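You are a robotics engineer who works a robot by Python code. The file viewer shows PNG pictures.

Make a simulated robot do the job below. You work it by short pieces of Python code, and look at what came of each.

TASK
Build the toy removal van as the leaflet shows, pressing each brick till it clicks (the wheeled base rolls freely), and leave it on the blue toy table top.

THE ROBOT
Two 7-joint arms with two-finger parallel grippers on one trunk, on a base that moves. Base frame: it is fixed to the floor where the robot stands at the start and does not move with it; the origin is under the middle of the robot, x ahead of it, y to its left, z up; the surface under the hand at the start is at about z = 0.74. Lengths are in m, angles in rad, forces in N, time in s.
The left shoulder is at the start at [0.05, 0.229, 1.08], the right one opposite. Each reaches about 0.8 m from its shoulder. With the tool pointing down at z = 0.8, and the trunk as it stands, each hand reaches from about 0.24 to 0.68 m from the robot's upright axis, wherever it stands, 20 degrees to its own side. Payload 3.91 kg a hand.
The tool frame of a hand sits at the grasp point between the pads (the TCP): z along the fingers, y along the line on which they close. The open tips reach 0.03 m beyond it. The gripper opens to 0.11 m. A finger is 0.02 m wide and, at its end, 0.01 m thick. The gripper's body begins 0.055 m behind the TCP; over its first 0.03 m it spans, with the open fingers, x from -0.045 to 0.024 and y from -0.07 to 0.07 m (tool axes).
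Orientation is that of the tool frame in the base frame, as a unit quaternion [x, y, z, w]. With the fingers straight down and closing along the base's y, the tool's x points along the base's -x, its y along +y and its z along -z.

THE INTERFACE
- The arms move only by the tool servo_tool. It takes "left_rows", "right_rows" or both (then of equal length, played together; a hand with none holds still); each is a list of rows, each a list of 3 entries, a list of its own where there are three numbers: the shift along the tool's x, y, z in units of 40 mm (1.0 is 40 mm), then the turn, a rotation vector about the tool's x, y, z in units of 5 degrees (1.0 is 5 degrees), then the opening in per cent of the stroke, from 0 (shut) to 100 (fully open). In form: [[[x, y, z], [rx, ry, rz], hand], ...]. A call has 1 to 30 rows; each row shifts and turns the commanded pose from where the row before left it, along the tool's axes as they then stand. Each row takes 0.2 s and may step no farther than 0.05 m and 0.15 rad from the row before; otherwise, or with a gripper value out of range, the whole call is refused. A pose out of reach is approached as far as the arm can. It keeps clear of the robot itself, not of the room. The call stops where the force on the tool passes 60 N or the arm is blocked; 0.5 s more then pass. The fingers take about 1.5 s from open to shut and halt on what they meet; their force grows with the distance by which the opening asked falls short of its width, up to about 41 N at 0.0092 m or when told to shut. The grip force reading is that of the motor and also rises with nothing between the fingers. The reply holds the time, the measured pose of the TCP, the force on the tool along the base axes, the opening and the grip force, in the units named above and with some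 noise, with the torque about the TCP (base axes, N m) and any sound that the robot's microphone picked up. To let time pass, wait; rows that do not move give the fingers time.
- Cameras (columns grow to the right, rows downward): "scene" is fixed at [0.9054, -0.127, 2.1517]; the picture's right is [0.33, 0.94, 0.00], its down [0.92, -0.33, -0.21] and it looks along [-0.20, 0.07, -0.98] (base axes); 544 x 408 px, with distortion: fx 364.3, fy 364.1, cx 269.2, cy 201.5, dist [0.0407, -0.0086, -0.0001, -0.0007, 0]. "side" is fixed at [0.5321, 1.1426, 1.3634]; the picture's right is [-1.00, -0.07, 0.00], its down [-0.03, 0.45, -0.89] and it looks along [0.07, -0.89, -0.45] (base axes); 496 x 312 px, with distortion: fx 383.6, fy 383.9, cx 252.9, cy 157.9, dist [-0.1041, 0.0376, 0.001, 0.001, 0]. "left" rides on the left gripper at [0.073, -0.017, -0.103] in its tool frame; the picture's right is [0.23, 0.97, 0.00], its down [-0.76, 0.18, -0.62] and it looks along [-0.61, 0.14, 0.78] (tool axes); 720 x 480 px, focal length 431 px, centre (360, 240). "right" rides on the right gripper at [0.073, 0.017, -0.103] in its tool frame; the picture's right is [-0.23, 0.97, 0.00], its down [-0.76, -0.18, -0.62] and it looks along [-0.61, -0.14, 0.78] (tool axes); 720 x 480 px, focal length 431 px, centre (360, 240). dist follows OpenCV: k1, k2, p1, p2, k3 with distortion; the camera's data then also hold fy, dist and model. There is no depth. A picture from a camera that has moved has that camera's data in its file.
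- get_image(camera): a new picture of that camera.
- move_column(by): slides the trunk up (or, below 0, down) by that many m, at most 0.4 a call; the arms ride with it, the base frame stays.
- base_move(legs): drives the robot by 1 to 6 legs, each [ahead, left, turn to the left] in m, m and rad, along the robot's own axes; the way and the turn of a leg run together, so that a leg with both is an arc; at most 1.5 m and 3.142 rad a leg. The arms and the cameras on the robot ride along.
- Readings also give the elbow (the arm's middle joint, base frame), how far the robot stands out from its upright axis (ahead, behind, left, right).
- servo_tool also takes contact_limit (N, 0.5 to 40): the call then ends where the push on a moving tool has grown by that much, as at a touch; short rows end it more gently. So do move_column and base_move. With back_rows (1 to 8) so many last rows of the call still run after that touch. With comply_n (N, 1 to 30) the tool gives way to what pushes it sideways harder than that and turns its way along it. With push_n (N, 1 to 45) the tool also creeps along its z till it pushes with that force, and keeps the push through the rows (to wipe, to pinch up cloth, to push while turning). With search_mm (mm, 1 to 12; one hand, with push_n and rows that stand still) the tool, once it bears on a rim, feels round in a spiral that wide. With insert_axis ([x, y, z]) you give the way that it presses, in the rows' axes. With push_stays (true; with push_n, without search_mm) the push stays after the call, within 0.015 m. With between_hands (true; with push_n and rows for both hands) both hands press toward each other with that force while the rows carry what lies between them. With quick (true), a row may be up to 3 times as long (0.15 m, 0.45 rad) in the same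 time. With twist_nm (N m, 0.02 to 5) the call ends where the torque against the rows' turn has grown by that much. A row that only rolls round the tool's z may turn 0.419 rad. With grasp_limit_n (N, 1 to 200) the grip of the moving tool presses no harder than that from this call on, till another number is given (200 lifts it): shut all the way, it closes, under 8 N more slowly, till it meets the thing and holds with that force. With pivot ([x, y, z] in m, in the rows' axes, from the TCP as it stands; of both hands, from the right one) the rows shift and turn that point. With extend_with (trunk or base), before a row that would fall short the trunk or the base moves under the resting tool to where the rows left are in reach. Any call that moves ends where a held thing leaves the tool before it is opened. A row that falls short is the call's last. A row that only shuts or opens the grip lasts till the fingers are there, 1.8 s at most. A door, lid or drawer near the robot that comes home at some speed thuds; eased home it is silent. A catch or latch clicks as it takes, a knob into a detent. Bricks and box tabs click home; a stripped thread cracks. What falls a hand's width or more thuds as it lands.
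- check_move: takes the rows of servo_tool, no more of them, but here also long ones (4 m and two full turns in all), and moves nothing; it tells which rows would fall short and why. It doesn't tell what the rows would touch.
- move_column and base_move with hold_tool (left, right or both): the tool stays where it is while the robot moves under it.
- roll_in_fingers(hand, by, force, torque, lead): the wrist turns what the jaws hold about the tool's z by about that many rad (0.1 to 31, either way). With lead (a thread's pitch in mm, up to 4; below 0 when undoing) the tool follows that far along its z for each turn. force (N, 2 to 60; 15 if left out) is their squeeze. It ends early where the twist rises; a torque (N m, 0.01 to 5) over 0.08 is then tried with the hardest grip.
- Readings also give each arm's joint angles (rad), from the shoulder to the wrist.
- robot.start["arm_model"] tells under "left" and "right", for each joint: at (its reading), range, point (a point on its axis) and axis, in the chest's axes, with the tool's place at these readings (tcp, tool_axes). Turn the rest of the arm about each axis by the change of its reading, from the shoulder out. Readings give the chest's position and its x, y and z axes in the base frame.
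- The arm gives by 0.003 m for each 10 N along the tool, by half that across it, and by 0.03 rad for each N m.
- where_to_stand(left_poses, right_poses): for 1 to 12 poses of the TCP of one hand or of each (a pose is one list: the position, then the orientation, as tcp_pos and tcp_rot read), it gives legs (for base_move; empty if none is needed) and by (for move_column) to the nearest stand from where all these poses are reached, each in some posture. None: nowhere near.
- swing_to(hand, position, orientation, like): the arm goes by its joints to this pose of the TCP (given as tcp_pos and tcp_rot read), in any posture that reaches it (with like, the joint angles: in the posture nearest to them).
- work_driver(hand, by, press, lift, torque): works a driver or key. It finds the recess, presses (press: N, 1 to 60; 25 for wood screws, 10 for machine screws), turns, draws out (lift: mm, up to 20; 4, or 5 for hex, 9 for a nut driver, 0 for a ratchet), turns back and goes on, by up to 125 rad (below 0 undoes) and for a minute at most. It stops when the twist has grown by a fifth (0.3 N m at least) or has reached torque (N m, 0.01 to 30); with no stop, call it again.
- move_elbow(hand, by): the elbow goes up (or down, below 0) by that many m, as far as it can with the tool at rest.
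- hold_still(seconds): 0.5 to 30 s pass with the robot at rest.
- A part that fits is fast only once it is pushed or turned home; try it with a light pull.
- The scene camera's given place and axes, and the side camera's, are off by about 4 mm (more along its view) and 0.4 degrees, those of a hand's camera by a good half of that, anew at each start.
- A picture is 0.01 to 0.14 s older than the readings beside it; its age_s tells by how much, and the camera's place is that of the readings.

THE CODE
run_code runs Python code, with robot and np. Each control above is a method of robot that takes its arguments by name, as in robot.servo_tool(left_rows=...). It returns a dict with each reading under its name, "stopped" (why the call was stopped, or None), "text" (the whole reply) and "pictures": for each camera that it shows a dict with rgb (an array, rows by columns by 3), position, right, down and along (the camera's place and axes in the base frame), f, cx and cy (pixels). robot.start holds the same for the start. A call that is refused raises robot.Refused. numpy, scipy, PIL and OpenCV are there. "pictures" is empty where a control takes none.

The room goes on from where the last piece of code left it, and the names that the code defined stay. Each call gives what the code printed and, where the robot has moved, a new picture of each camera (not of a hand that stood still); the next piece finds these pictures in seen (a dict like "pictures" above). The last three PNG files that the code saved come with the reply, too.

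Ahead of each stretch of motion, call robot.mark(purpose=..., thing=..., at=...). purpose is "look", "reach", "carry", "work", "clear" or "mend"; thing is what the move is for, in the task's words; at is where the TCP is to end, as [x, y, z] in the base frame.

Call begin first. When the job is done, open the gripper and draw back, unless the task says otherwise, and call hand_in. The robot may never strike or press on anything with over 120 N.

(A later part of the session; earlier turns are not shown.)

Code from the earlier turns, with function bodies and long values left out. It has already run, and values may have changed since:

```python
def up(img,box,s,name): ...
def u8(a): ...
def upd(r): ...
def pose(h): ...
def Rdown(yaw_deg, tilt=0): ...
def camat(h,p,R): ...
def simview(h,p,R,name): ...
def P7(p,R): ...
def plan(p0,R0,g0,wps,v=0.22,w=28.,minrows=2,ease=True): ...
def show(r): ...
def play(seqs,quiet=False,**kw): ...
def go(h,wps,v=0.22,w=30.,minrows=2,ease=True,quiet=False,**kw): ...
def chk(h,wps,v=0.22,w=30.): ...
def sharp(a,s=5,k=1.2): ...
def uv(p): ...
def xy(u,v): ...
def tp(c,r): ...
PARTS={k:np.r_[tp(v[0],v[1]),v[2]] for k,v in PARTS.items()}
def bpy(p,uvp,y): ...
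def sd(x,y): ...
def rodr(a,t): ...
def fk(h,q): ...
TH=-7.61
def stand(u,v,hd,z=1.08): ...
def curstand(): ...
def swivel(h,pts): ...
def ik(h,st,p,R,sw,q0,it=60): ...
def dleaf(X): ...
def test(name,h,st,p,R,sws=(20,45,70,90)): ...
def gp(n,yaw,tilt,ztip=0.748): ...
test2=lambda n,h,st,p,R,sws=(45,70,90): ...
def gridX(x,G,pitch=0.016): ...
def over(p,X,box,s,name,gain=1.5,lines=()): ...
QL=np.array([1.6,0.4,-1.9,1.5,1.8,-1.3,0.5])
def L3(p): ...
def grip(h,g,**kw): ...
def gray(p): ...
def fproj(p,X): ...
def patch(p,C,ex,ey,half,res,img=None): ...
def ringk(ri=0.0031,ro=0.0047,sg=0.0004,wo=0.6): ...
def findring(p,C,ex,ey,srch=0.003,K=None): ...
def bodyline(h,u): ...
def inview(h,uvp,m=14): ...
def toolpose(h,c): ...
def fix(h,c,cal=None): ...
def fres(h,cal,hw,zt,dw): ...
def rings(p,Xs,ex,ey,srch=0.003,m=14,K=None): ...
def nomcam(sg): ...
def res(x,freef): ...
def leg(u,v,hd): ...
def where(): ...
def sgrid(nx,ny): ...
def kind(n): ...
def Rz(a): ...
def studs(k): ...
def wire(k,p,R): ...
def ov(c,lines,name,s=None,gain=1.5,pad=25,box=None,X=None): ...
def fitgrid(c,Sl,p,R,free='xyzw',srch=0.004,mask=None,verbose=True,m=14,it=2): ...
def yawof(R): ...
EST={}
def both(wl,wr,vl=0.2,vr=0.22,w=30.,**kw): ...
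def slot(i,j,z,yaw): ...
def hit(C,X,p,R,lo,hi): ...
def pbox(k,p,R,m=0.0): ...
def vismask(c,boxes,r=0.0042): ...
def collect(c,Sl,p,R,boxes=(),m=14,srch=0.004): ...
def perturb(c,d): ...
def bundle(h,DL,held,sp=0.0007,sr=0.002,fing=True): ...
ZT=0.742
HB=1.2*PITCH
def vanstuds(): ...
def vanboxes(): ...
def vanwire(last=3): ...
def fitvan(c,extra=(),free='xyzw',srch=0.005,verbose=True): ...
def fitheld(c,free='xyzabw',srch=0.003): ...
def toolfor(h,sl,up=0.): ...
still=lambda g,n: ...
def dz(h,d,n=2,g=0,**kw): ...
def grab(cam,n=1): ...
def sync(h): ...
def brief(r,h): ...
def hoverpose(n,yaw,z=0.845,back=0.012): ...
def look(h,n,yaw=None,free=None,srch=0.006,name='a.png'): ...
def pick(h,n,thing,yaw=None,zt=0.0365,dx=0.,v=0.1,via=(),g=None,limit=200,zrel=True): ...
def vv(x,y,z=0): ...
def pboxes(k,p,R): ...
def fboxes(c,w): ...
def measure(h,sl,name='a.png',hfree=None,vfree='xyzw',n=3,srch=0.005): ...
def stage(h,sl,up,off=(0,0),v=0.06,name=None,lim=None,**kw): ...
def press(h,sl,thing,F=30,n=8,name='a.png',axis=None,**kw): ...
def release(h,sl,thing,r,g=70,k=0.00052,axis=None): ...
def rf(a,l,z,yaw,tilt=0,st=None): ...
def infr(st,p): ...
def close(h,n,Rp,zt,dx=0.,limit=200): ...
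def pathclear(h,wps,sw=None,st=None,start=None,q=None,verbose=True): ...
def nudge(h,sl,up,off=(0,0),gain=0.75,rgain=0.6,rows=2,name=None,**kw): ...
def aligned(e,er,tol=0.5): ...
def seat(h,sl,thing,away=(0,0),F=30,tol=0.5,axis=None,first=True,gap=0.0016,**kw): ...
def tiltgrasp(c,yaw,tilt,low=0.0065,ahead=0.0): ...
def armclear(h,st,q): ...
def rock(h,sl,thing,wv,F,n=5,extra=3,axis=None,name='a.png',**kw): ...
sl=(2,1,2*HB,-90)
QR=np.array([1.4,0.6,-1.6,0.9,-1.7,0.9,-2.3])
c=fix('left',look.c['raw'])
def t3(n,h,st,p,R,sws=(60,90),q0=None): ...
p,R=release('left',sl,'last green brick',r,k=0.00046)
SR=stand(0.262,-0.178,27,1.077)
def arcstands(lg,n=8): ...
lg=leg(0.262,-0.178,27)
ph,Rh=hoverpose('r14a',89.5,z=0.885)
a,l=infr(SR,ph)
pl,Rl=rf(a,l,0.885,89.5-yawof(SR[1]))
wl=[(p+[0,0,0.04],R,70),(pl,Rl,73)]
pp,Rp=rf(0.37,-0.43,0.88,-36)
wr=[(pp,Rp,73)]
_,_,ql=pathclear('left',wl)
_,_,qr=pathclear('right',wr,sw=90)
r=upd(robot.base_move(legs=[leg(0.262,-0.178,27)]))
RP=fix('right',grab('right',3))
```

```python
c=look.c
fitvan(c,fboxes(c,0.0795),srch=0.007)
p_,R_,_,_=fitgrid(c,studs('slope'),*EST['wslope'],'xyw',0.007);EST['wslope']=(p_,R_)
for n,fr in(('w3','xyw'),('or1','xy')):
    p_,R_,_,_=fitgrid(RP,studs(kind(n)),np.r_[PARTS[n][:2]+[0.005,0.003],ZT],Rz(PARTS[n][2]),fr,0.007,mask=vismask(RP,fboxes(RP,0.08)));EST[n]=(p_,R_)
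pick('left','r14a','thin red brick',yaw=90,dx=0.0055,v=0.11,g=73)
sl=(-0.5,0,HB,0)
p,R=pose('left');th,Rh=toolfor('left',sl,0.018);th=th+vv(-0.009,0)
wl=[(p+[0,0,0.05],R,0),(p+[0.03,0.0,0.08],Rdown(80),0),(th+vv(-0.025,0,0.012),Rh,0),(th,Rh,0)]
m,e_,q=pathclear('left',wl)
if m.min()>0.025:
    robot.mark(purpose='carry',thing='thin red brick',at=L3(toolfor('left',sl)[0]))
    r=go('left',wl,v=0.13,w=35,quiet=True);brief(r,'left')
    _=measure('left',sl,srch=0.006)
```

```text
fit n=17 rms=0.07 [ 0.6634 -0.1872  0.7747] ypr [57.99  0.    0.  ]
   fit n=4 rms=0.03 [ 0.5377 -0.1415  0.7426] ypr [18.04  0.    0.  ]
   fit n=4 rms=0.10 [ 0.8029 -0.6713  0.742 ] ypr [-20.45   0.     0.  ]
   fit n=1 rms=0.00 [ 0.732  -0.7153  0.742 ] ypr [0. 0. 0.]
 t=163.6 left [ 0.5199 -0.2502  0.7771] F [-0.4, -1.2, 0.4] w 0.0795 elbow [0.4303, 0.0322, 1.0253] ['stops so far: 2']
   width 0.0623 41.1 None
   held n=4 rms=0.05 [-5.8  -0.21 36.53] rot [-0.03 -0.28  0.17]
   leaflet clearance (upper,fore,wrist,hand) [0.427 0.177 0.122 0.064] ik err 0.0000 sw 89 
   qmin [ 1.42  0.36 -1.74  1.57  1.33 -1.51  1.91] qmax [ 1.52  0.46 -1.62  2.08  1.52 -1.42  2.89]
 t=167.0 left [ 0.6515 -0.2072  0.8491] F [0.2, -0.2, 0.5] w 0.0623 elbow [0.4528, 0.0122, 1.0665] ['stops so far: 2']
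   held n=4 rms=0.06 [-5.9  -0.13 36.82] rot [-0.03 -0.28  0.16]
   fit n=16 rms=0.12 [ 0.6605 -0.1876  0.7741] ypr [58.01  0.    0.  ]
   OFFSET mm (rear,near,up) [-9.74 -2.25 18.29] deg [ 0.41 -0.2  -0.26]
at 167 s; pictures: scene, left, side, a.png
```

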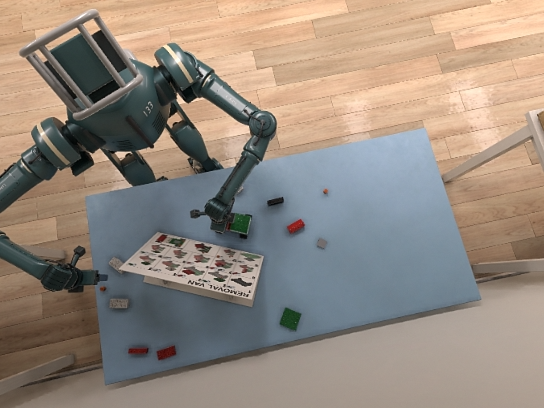

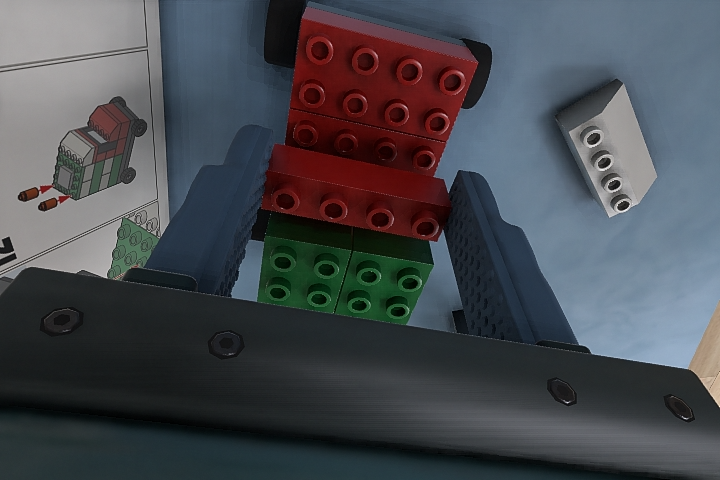

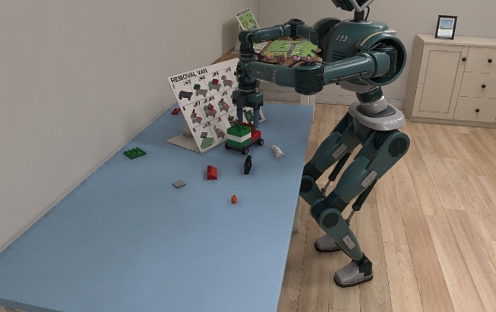

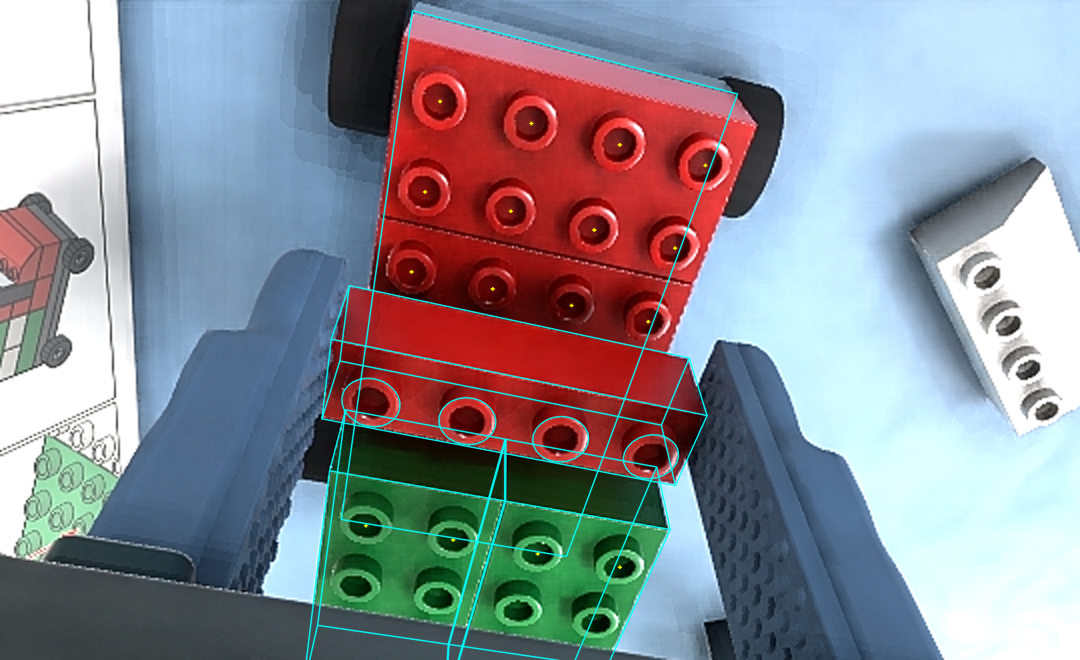

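```python
e,er,r=seat('left',sl,'thin red brick',(-1,0),F=24)
```

```text
t=168.3 left [ 0.6555 -0.2004  0.8374] F [0.0, -1.1, 0.1] w 0.0623 elbow [0.4496, 0.0147, 1.0565] ['stops so far: 2']
   held n=4 rms=0.07 [-5.75 -0.14 36.75] rot [-0.03 -0.28  0.19]
   fit n=16 rms=0.11 [ 0.661  -0.1865  0.7744] ypr [58.06  0.    0.  ]
   OFFSET mm (rear,near,up) [-2.02 -1.23  6.3 ] deg [-0.04 -0.42 -0.14]
 t=169.0 left [ 0.6539 -0.1986  0.8353] F [-0.1, -0.6, -0.1] w 0.0623 elbow [0.448, 0.0185, 1.059] ['stops so far: 2']
   held n=4 rms=0.06 [-5.69 -0.14 36.74] rot [-0.03 -0.28  0.23]
   fit n=16 rms=0.14 [ 0.661  -0.1877  0.7742] ypr [57.86  0.    0.  ]
   OFFSET mm (rear,near,up) [-0.07  0.34  4.86] deg [ 0.05  0.25 -0.06]
 t=170.8 left [ 0.6558 -0.197   0.8298] F [-5.7, 3.2, 22.9] w 0.0623 elbow [0.4465, 0.0156, 1.0547] ['heard: click', 'stops so far: 2']
   torque [0.17, 0.19, 0.01]
   held n=4 rms=0.08 [-5.66 -0.12 36.75] rot [-0.03 -0.28  0.25]
   fit n=16 rms=0.12 [ 0.6608 -0.1856  0.7733] ypr [57.9  0.   0. ]
   OFFSET mm (rear,near,up) [ 0.07 -0.   -0.32] deg [-0.09 -0.09 -0.01]
at 171 s; pictures: scene, left, side, a.png
```

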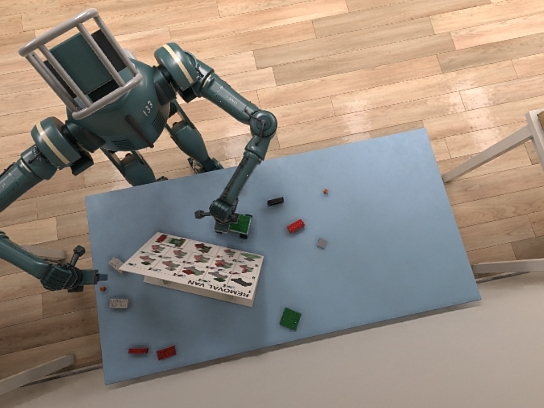

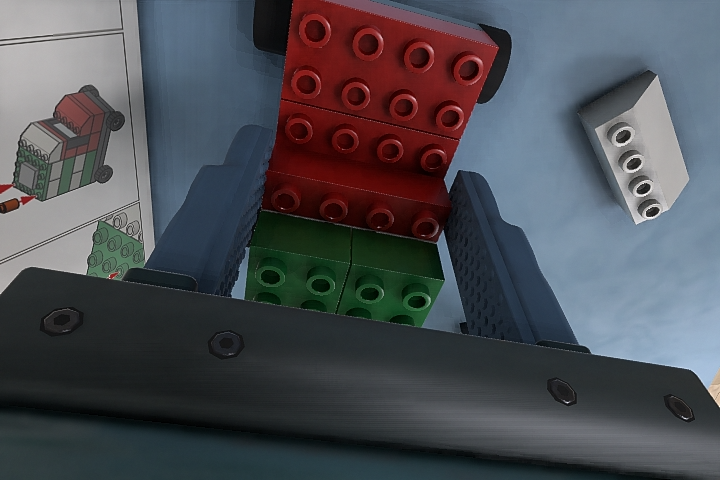

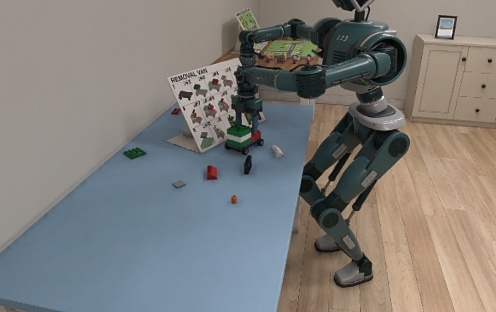

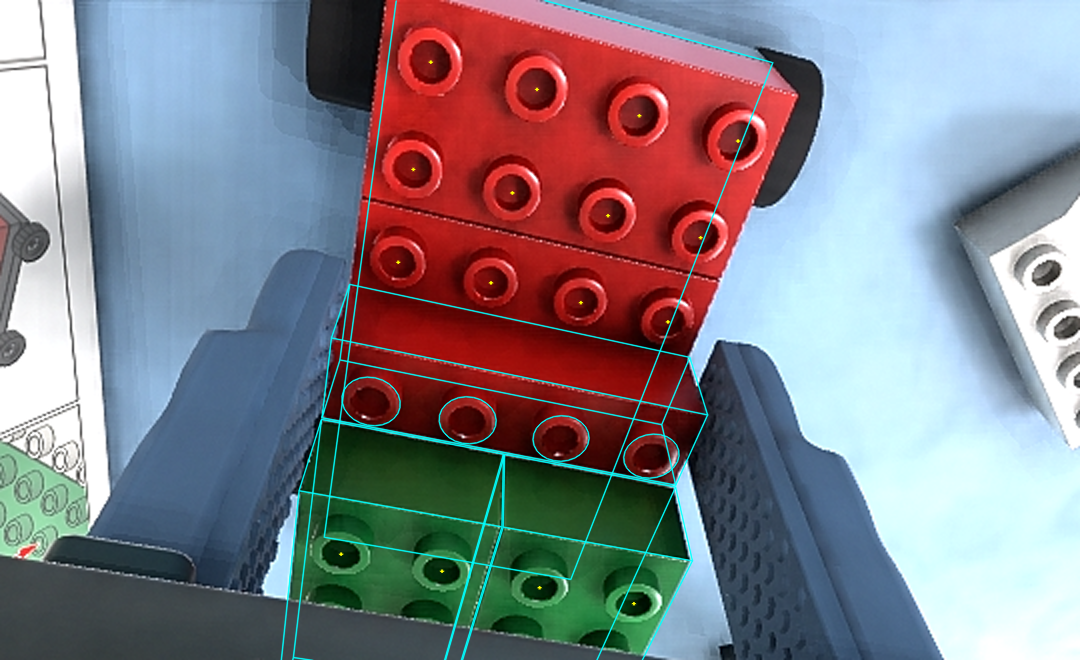

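```python
p,R=release('left',sl,'thin red brick',r,k=0.00050)
cs=curstand()
for tl in(20,25): t3('r14b%d'%tl,'right',cs,*tiltgrasp([0.984,-0.647],-18.6,tl,0.003,-0.004),sws=(90,))
for tl in(35,40): t3('rpl%d'%tl,'right',cs,*tiltgrasp([1.024,-0.554],-1,tl,0.001),sws=(90,))
for tl in(0,10): t3('rslope%d'%tl,'left',cs,*tiltgrasp([0.749,0.042],10.5,tl),sws=(85,))
ph,Rh=hoverpose('window',-4.8,z=0.865)
wl=[(p+[0,0,0.045],R,70),(p+[-0.01,0.05,0.06],Rdown(42),73),(ph,Rh,73)]
pg,Rg=tiltgrasp([0.984,-0.647],-18.6,22,0.003,-0.004)
phr=pg+Rz(-18.6).apply([-0.035,0,0.045])
sync('right')
wr=[(np.array([0.82,-0.69,0.86]),Rdown(-18.6,11),73),(phr,Rg,73)]
m,_,_=pathclear('right',wr,sw=90);m2,_,_=pathclear('left',wl);print(chk('left',wl),chk('right',wr))
if min(m.min(),m2.min())>0.03:
    robot.mark(purpose='reach',thing='far thin red brick',at=L3(pg))
    r=both(wl,wr,vl=0.16,vr=0.16,w=35,quiet=True);brief(r,'left');brief(r,'right');print(r['right_joint angles'],armclear('right',curstand(),np.array(r['right_joint angles'])))
    look('left','window',name='b.png');WINPIC=look.c
    EST['r14b']=(np.array([0.984,-0.647,ZT]),Rz(-18.6));look('right','r14b',srch=0.007)
```

```text
t=171.8 left [ 0.6559 -0.1969  0.8299] F [-0.7, 0.1, 1.6] w 0.0623 elbow [0.4474, 0.0166, 1.0528] ['stops so far: 2']
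 t=172.3 left [ 0.6551 -0.1976  0.8295] F [-0.2, 1.2, 0.2] w 0.0774 elbow [0.4454, 0.0178, 1.0539] ['stops so far: 2']
  r14b20   sw 90 err 0.0000 [ 1.3   0.64 -1.48  0.64 -1.87  1.08 -2.44] [0.109 0.06  0.156 0.194]
  r14b25   sw 90 err 0.0000 [ 1.27  0.72 -1.47  0.81 -2.    1.04 -2.3 ] [0.131 0.067 0.141 0.194]
  rpl35    sw 90 err 0.0000 [ 1.27  0.54 -1.5   0.67 -2.03  0.79 -2.49] [0.081 0.021 0.121 0.19 ]
  rpl40    sw 90 err 0.0000 [ 1.24  0.6  -1.5   0.8  -2.2   0.74 -2.33] [0.099 0.029 0.115 0.188]
  rslope0  sw 85 err 0.0000 [ 1.39  0.28 -1.65  0.47  1.61 -1.36  0.07] [0.393 0.203 0.154 0.113]
  rslope10 sw 85 err 0.0000 [ 1.39  0.51 -1.65  0.91  1.5  -1.17  0.3 ] [0.451 0.217 0.158 0.113]
   leaflet clearance (upper,fore,wrist,hand) [0.168 0.067 0.094 0.071] ik err 0.0000 sw 90 
   qmin [ 1.24  0.84 -1.49  1.08 -1.97  1.19 -2.19] qmax [ 1.37  1.46 -1.28  1.89 -1.64  1.52 -2.1 ]
   leaflet clearance (upper,fore,wrist,hand) [0.433 0.18  0.124 0.066] ik err 0.0000 sw 90 
   qmin [ 1.49  0.39 -1.62  1.56  1.5  -1.56  0.37] qmax [ 1.56  0.84 -1.57  1.64  1.56 -1.49  1.88]
every row is in reach every row is in reach
 t=175.2 left [ 0.6189 -0.0032  0.8645] F [-0.1, 0.4, 0.1] w 0.0803 elbow [0.3399, 0.1114, 1.068] ['stops so far: 2']
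 t=175.2 right [ 0.9376 -0.6307  0.8231] F [-0.7, 0.1, 0.8] w 0.0801 elbow [0.605, -0.7472, 1.0432] ['stops so far: 2']
[1.414, 0.853, -1.559, 1.094, -1.93, 1.194, -2.187] [0.1683 0.0691 0.1111 0.1437]
   fit n=4 rms=0.03 [ 0.6318 -0.0034  0.7424] ypr [-4.98  0.    0.  ]
   fit n=4 rms=0.13 [ 0.9824 -0.6463  0.7409] ypr [-18.93   0.     0.  ]
at 175 s; pictures: scene, right, left, side, b.png, a.png
```

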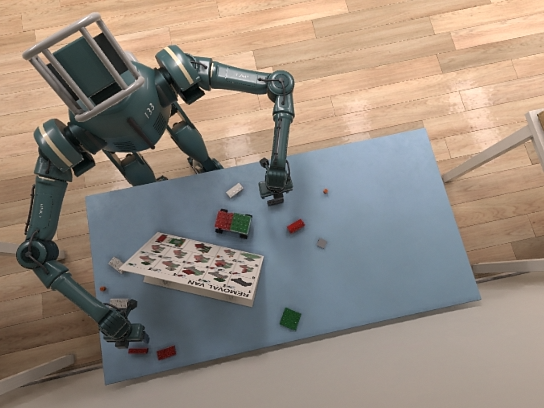

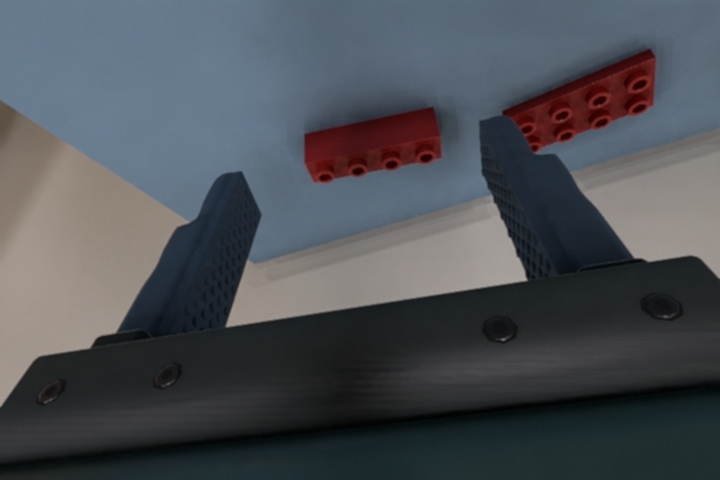

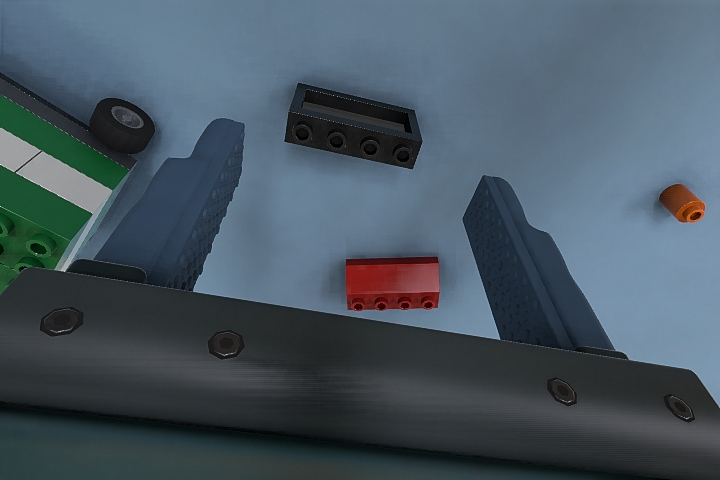

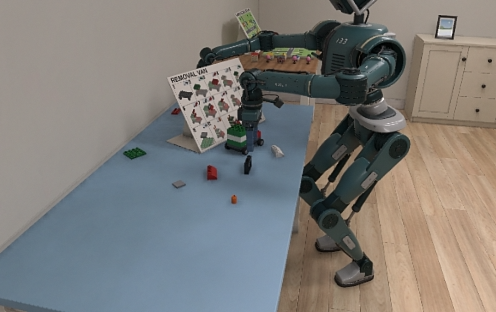

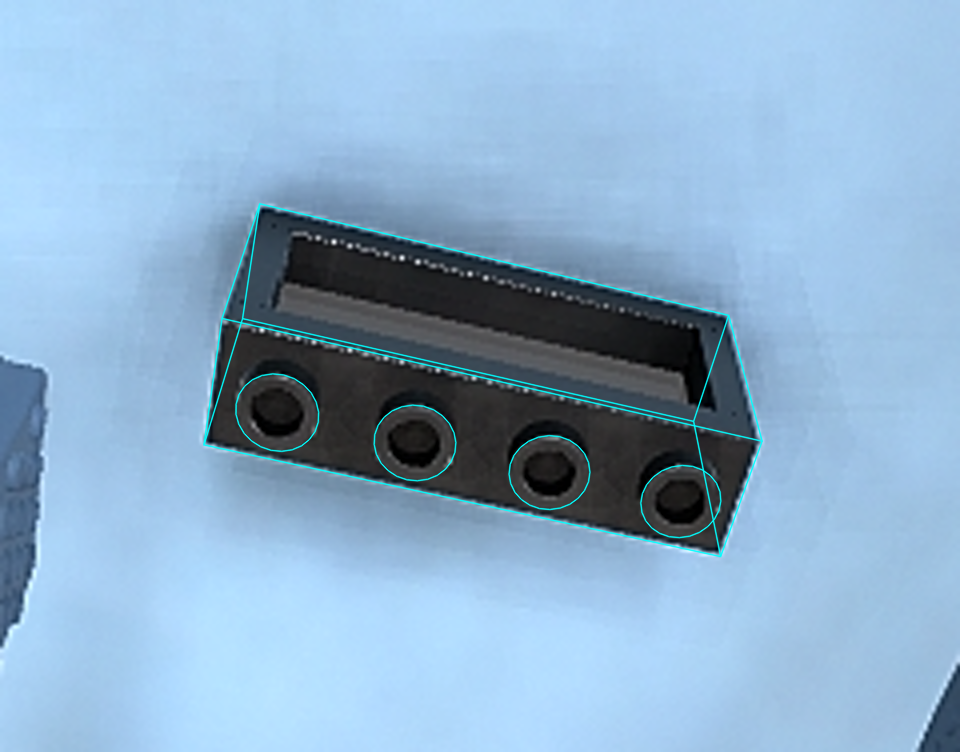

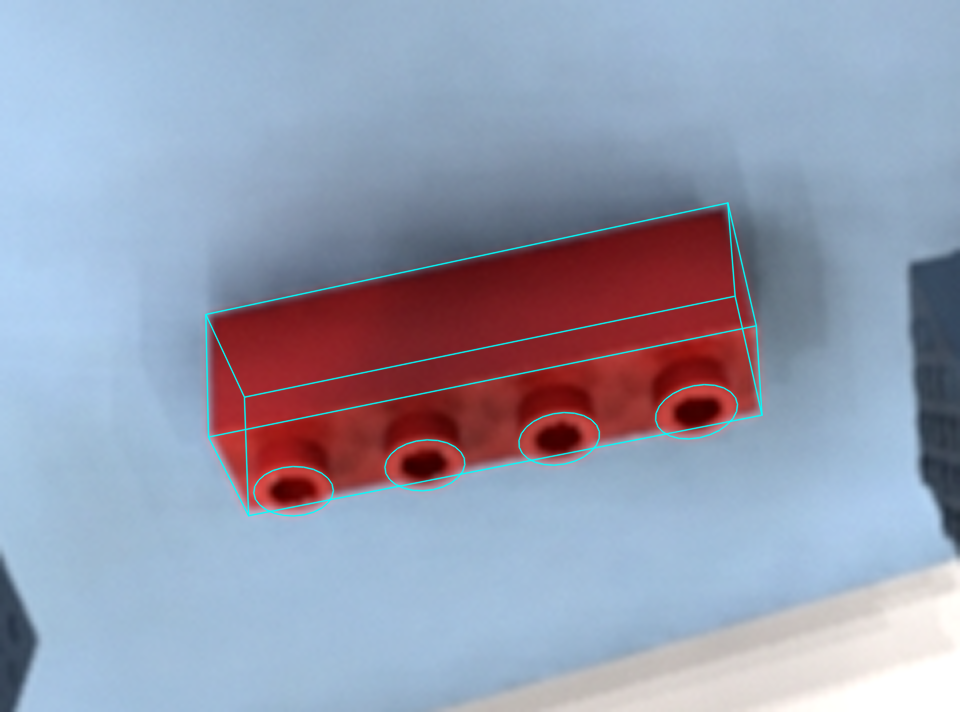

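```python
c=look.c
p_,R_,_,_=fitgrid(c,studs('p24'),np.array([1.024,-0.554,ZT-0.001]),Rz(-1),'xyw',0.007,mask=vismask(c,fboxes(c,0.08)));EST['rplate']=(p_,R_)
pb,Rb=EST['r14b'];yw=yawof(Rb)
print('plate corners in brick frame',np.array([Rb.inv().apply(p_+R_.apply([a*0.016,-0.032,0])-pb) for a in(-1,1)]))
p2,R2,_,_=fitgrid(WINPIC,studs('slope'),*EST['rslope'],'xyzw',0.006,m=4)
pg,Rg=tiltgrasp(pb,yw,22,0.0035+(pb[2]-ZT)*0.6,-0.0045)
wr=[(pg+Rz(yw).apply([-0.008,0,0.018]),Rg,70),(pg,Rg,69)]
m,_,_=pathclear('right',wr);print(chk('right',wr))
robot.mark(purpose='reach',thing='far thin red brick',at=L3(pg))
r=go('right',wr,v=0.07,quiet=True);brief(r,'right')
pb,Rb,_,_=look('right','r14b')
pt,Rt=pose('right')
print('finger corners in brick frame',np.array([Rb.inv().apply(pt+Rt.apply([a*0.01,0,0.0305])-pb) for a in(1,-1)]))
```

```text
fit n=6 rms=0.17 [ 1.0238 -0.5565  0.741 ] ypr [-1.37  0.    0.  ]
plate corners in brick frame [[0.0044 0.0631 0.0001]
 [0.0349 0.0727 0.0001]]
   fit n=3 rms=0.04 [0.7472 0.0397 0.7426] ypr [10.77  0.    0.  ]
   leaflet clearance (upper,fore,wrist,hand) [0.126 0.068 0.119 0.155] ik err 0.0000 sw 88 
   qmin [ 1.33  0.71 -1.55  0.79 -1.93  1.08 -2.33] qmax [ 1.39  0.83 -1.53  1.03 -1.9   1.17 -2.21]
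every row is in reach
 t=176.9 right [ 0.9674 -0.6412  0.7771] F [-0.2, 0.3, -1.0] w 0.0771 elbow [0.6206, -0.7048, 1.0208] ['stops so far: 2']
   fit n=4 rms=0.08 [ 0.9829 -0.6464  0.7395] ypr [-19.11   0.     0.  ]
finger corners in brick frame [[-0.0133  0.0006  0.0037]
 [ 0.0053  0.0007  0.0112]]
at 177 s; pictures: scene, right, side, a.png
```

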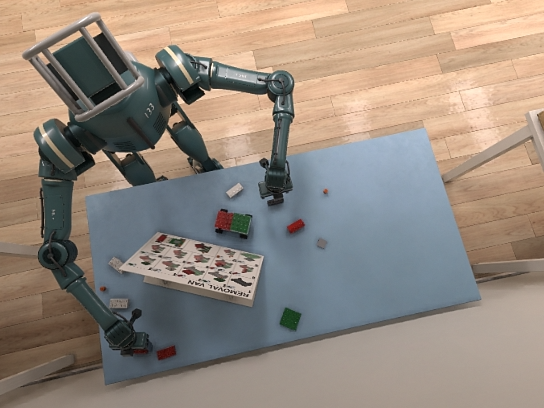

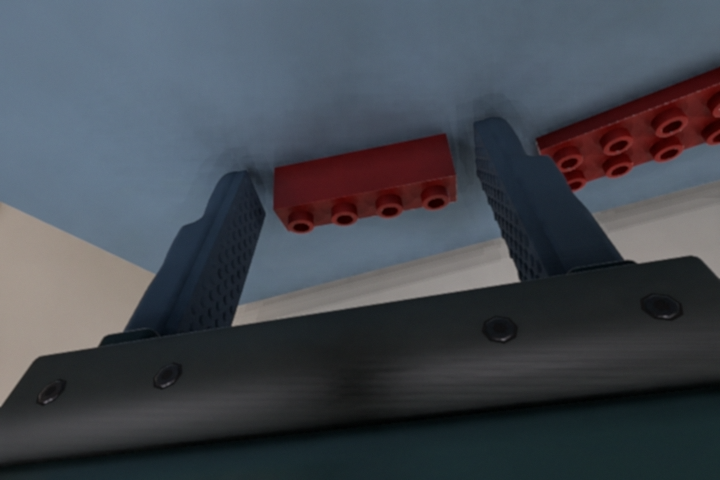

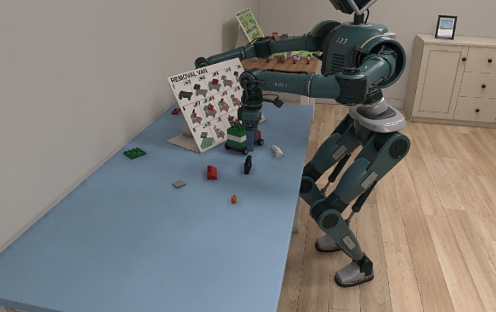

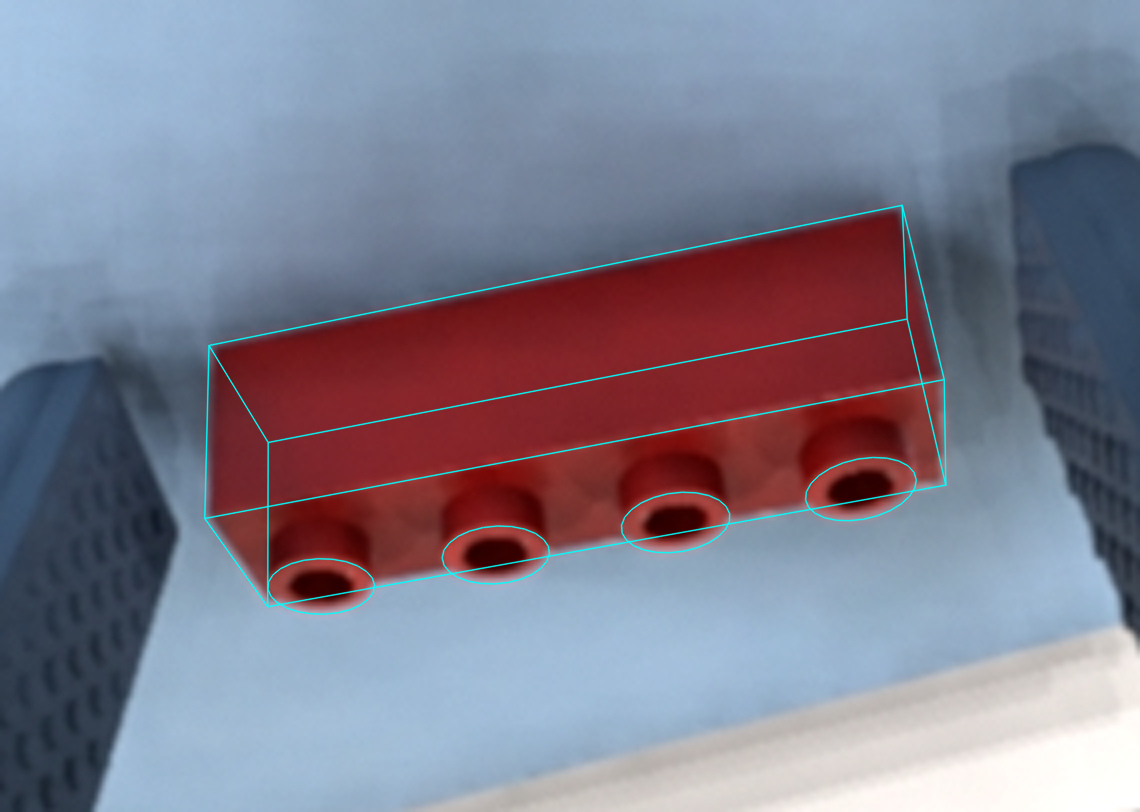

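```python
c=close('right','r14b',Rb,0)
sl=(-0.5,0,2*HB,0)
p,R=pose('right');th,Rh=toolfor('right',sl,0.02);th=th+vv(-0.009,0);print(th,yawof(Rh*Rdown(0)))
wA=[(p+[-0.015,0.0,0.035],R,0),(np.array([0.88,-0.66,0.95]),Rdown(-15,22),0),(np.array([0.80,-0.63,1.09]),Rdown(0,22),0),(np.array([0.68,-0.42,1.10]),Rdown(35,22),0),(np.array([0.62,-0.28,0.97]),Rdown(55,22),0),(th+vv(-0.025,0,0.015),Rh,0),(th,Rh,0)]
wB=[(p+[-0.015,0.0,0.035],R,0),(np.array([0.80,-0.69,0.86]),Rdown(-10,22),0),(np.array([0.64,-0.66,0.87]),Rdown(20,22),0),(np.array([0.56,-0.53,0.87]),Rdown(50,22),0),(np.array([0.56,-0.35,0.88]),Rh,0),(th+vv(-0.025,0,0.015),Rh,0),(th,Rh,0)]
for w in(wA,wB):
    for sw in(80,90): pathclear('right',w,sw=sw)
    print(chk('right',w,v=0.16))
```

```text
width 0.0622 40.4 None
   held n=4 rms=0.07 [-0.92  0.1  38.73] rot [-0.06 21.93  0.35]
[ 0.6438 -0.213   0.8672] 58.28118701028309
   leaflet clearance (upper,fore,wrist,hand) [0.063 0.071 0.107 0.054] ik err 0.0000 sw 80 
   qmin [ 1.43  0.26 -2.28  0.88 -1.81  1.06 -2.37] qmax [ 2.58  1.1  -1.62  2.02 -1.29  1.48 -2.18]
   leaflet clearance (upper,fore,wrist,hand) [0.038 0.048 0.107 0.054] ik err 0.0000 sw 90 
   qmin [ 1.33  0.27 -1.95  0.88 -1.94  1.13 -2.35] qmax [ 2.34  1.15 -1.41  2.02 -1.39  1.62 -2.2 ]
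every row is in reach
   leaflet clearance (upper,fore,wrist,hand) [0.139 0.071 0.044 0.011] ik err 0.2560 sw 80 
   qmin [-1.15  0.76 -2.55  0.88 -1.96  1.05 -2.49] qmax [ 2.37  2.57  1.45  2.51 -1.79  1.2  -2.01]
   leaflet clearance (upper,fore,wrist,hand) [0.038 0.048 0.046 0.019] ik err 0.0757 sw 90 
   qmin [ 0.83  0.27 -2.57  0.88 -1.99  1.13 -2.55] qmax [ 2.47  1.8  -0.92  2.51 -1.9   1.34 -2.11]
right hand would fall short: row 15, 16, 17 (row 15: joint 4 at its end (1 is at the shoulder); short by 0.03 m and 0.105 rad; another posture of the arm reaches the last pose; with extend_with the robot looks for a place from which the rows are in reach)
at 178 s; pictures: scene, right, side
```

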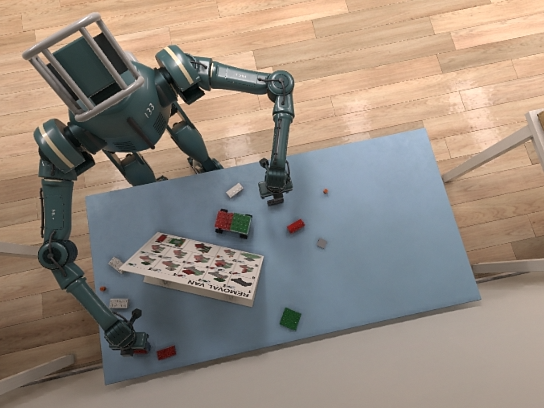

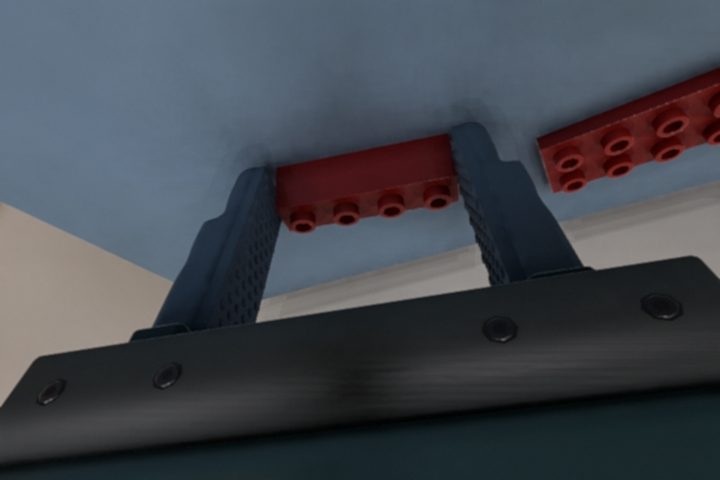

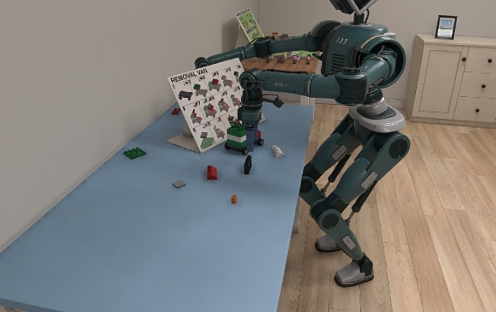

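```python
for sw in(100,110): pathclear('right',wA,sw=sw)
robot.mark(purpose='carry',thing='far thin red brick',at=L3(toolfor('right',sl)[0]))
r=go('right',wA[:4],v=0.16,w=35,quiet=True);brief(r,'right')
q=np.array(r['right_joint angles']);print(q,swivel('right',fk('right',q)[2]),armclear('right',curstand(),q))
```

```text
leaflet clearance (upper,fore,wrist,hand) [0.025 0.035 0.107 0.054] ik err 0.0000 sw 100 
   qmin [ 1.24  0.27 -1.55  0.88 -2.08  1.2  -2.4 ] qmax [ 2.03  1.16 -1.19  2.02 -1.48  1.76 -2.24]
   leaflet clearance (upper,fore,wrist,hand) [0.02  0.028 0.107 0.054] ik err 0.0000 sw 110 
   qmin [ 1.15  0.24 -1.31  0.88 -2.23  1.26 -2.46] qmax [ 1.73  1.13 -0.98  2.02 -1.57  1.91 -2.25]
 t=182.3 right [ 0.6805 -0.4196  1.1012] F [-0.8, 0.3, 0.0] w 0.0622 elbow [0.5996, -0.7331, 1.1534] ['stops so far: 2']
[ 1.876  0.796 -1.253  1.948 -1.47   1.735 -2.258] 98.125208865027 [0.2027 0.1889 0.1553 0.0843]
at 182 s; pictures: scene, right, side
```

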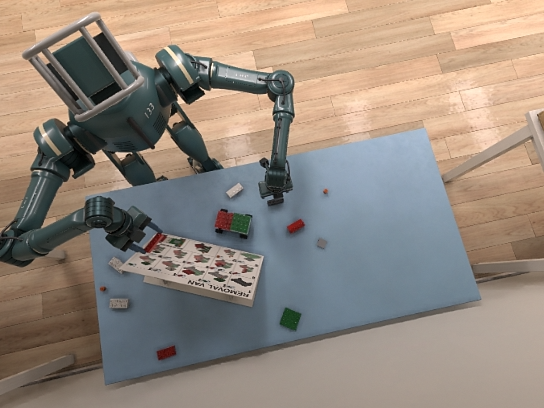

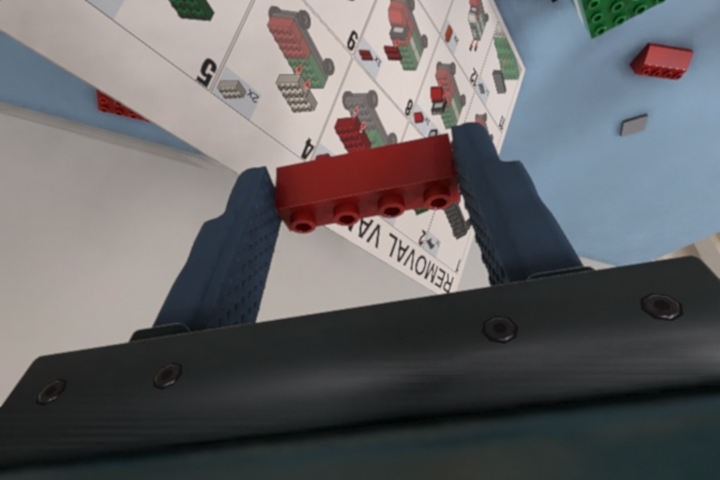

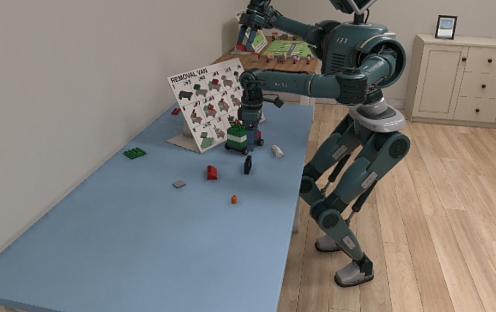

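```python
r=go('right',[wA[4]],v=0.16,w=35,quiet=True);brief(r,'right')
q=np.array(r['right_joint angles']);sw=swivel('right',fk('right',q)[2]);print(q,sw,armclear('right',curstand(),q))
sync('right')
m,_,_=pathclear('right',wA[5:],sw=sw)
if m.min()>0.03:
    r=go('right',wA[5:],v=0.12,w=35,quiet=True);brief(r,'right')
    q=np.array(r['right_joint angles']);print(q,swivel('right',fk('right',q)[2]),armclear('right',curstand(),q))
    _=measure('right',sl,srch=0.007)
```

```text
t=184.5 right [ 0.617  -0.2799  0.9699] F [1.1, 0.2, -0.1] w 0.0622 elbow [0.6436, -0.6291, 1.1057] ['stops so far: 2']
[ 1.649  0.459 -1.428  1.997 -1.73   1.461 -2.253] 92.3714092738071 [0.0896 0.0938 0.172  0.1167]
   leaflet clearance (upper,fore,wrist,hand) [0.035 0.045 0.131 0.077] ik err 0.0000 sw 92 
   qmin [ 1.48  0.27 -1.58  1.73 -1.93  1.27 -2.36] qmax [ 1.62  0.44 -1.45  1.98 -1.77  1.44 -2.26]
 t=186.4 right [ 0.6438 -0.2123  0.8669] F [1.0, -0.3, 0.3] w 0.0622 elbow [0.6413, -0.5721, 1.0501] ['stops so far: 2']
[ 1.475  0.274 -1.576  1.724 -1.936  1.272 -2.36 ] 92.7650598311093 [0.0343 0.0443 0.1306 0.077 ]
   held n=4 rms=0.06 [-0.7   0.09 38.55] rot [-0.09 21.93  0.22]
   fit n=22 rms=0.25 [ 0.6607 -0.187   0.774 ] ypr [57.86  0.    0.  ]
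   OFFSET mm (rear,near,up) [-8.04  1.49 19.36] deg [ 0.1  -0.06  0.2 ]
at 186 s; pictures: scene, right, side, a.png
```

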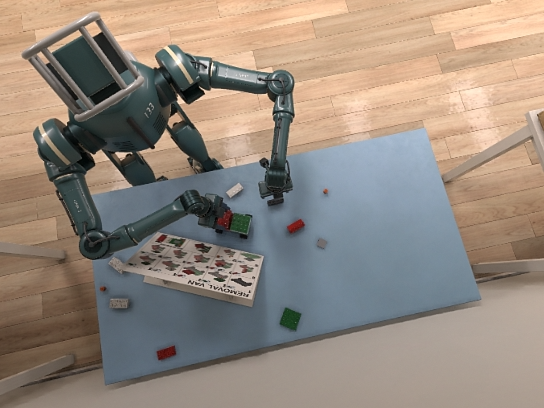

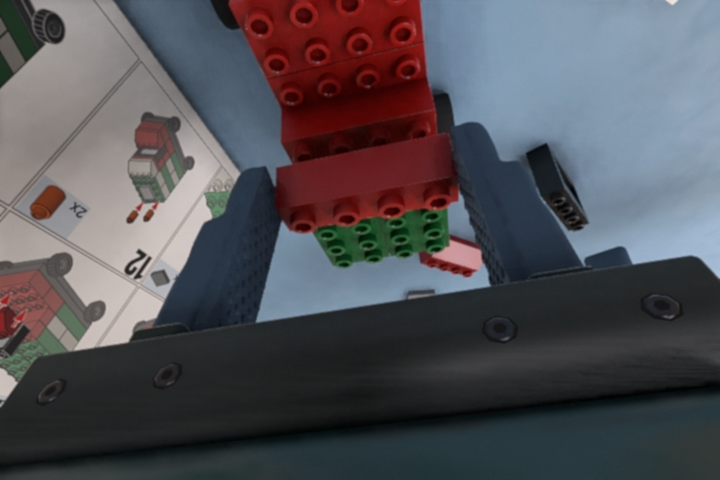

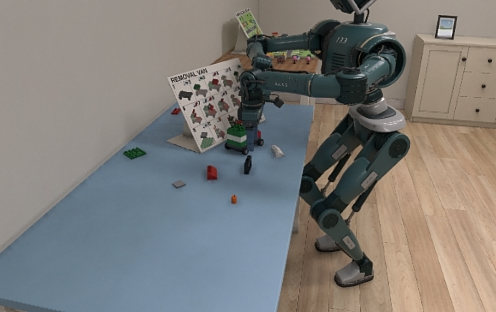

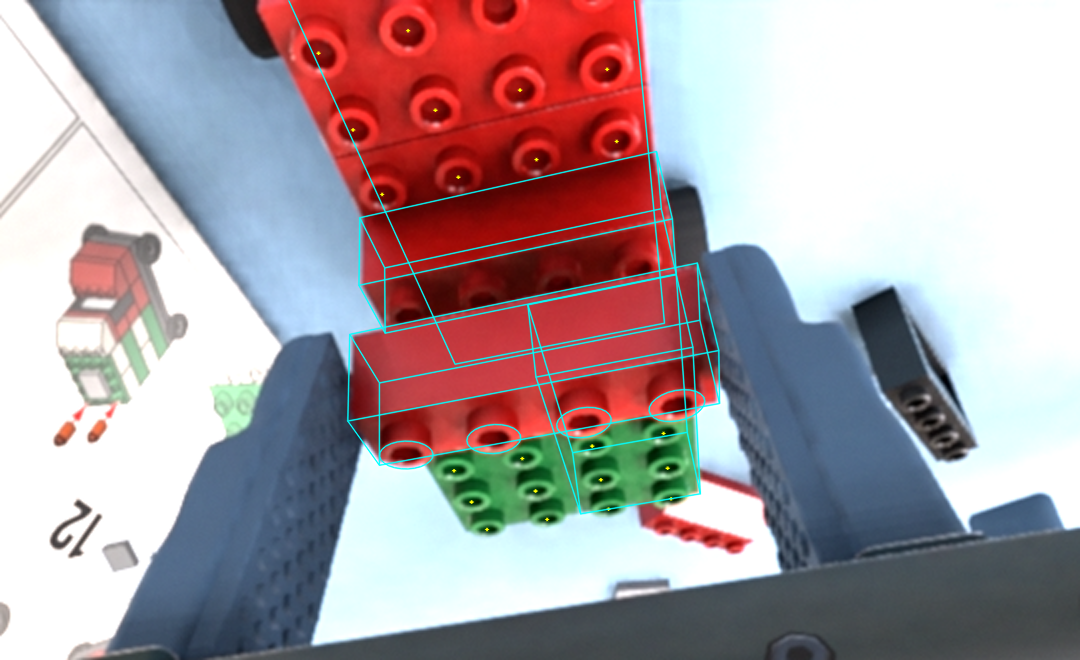

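```python
ax=pose('right')[1].inv().apply([0,0,-1])
e,er,r=nudge('right',sl,0.007,(-0.0014,0),gain=0.9,rgain=0.9,rows=4)
e,er,r=nudge('right',sl,0.0048,(0.0002,0),gain=0.85)
for t in range(2):
    if aligned(e,er) or e[2]<3.2: break
    e,er,r=nudge('right',sl,0.0046,(0.0001,0),gain=0.7)
if aligned(e,er) or e[2]<3.2: e,er,r=press('right',sl,'far thin red brick',F=24,axis=ax)
q=np.array(r['right_joint angles']);print(armclear('right',curstand(),q))
```

```text
t=187.4 right [ 0.6489 -0.2078  0.8553] F [-0.2, -0.6, 0.4] w 0.0622 elbow [0.638, -0.567, 1.0444] ['stops so far: 2']
   held n=4 rms=0.02 [-0.67  0.1  38.5 ] rot [-0.08 21.93  0.25]
   fit n=22 rms=0.29 [ 0.6622 -0.1865  0.7731] ypr [57.72  0.    0.  ]
   OFFSET mm (rear,near,up) [-1.18 -0.83  8.13] deg [ 0.21 -0.14  0.21]
 t=188.2 right [ 0.6489 -0.2069  0.8519] F [0.3, -0.2, 0.4] w 0.0622 elbow [0.6393, -0.5657, 1.0424] ['stops so far: 2']
   held n=4 rms=0.04 [-0.68  0.11 38.55] rot [-0.07 21.93  0.34]
   fit n=26 rms=0.33 [ 0.6602 -0.1868  0.7736] ypr [57.88  0.    0.  ]
   OFFSET mm (rear,near,up) [-0.21 -0.03  4.14] deg [ 0.04  0.26 -0.42]
 t=190.0 right [ 0.6499 -0.2062  0.8472] F [1.2, -0.5, 24.2] w 0.0622 elbow [0.6394, -0.5717, 1.037] ['heard: click', 'stops so far: 2']
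   torque [0.15, -0.17, -0.01]
   held n=4 rms=0.08 [-0.9   0.06 38.75] rot [-0.03 21.93  0.52]
   fit n=27 rms=0.29 [ 0.6612 -0.1858  0.7727] ypr [57.73  0.    0.  ]
   OFFSET mm (rear,near,up) [ 0.7  -0.18 -0.54] deg [-0.1  -1.2  -0.23]
[0.0316 0.0416 0.1191 0.0656]
at 190 s; pictures: scene, right, side, a.png
```

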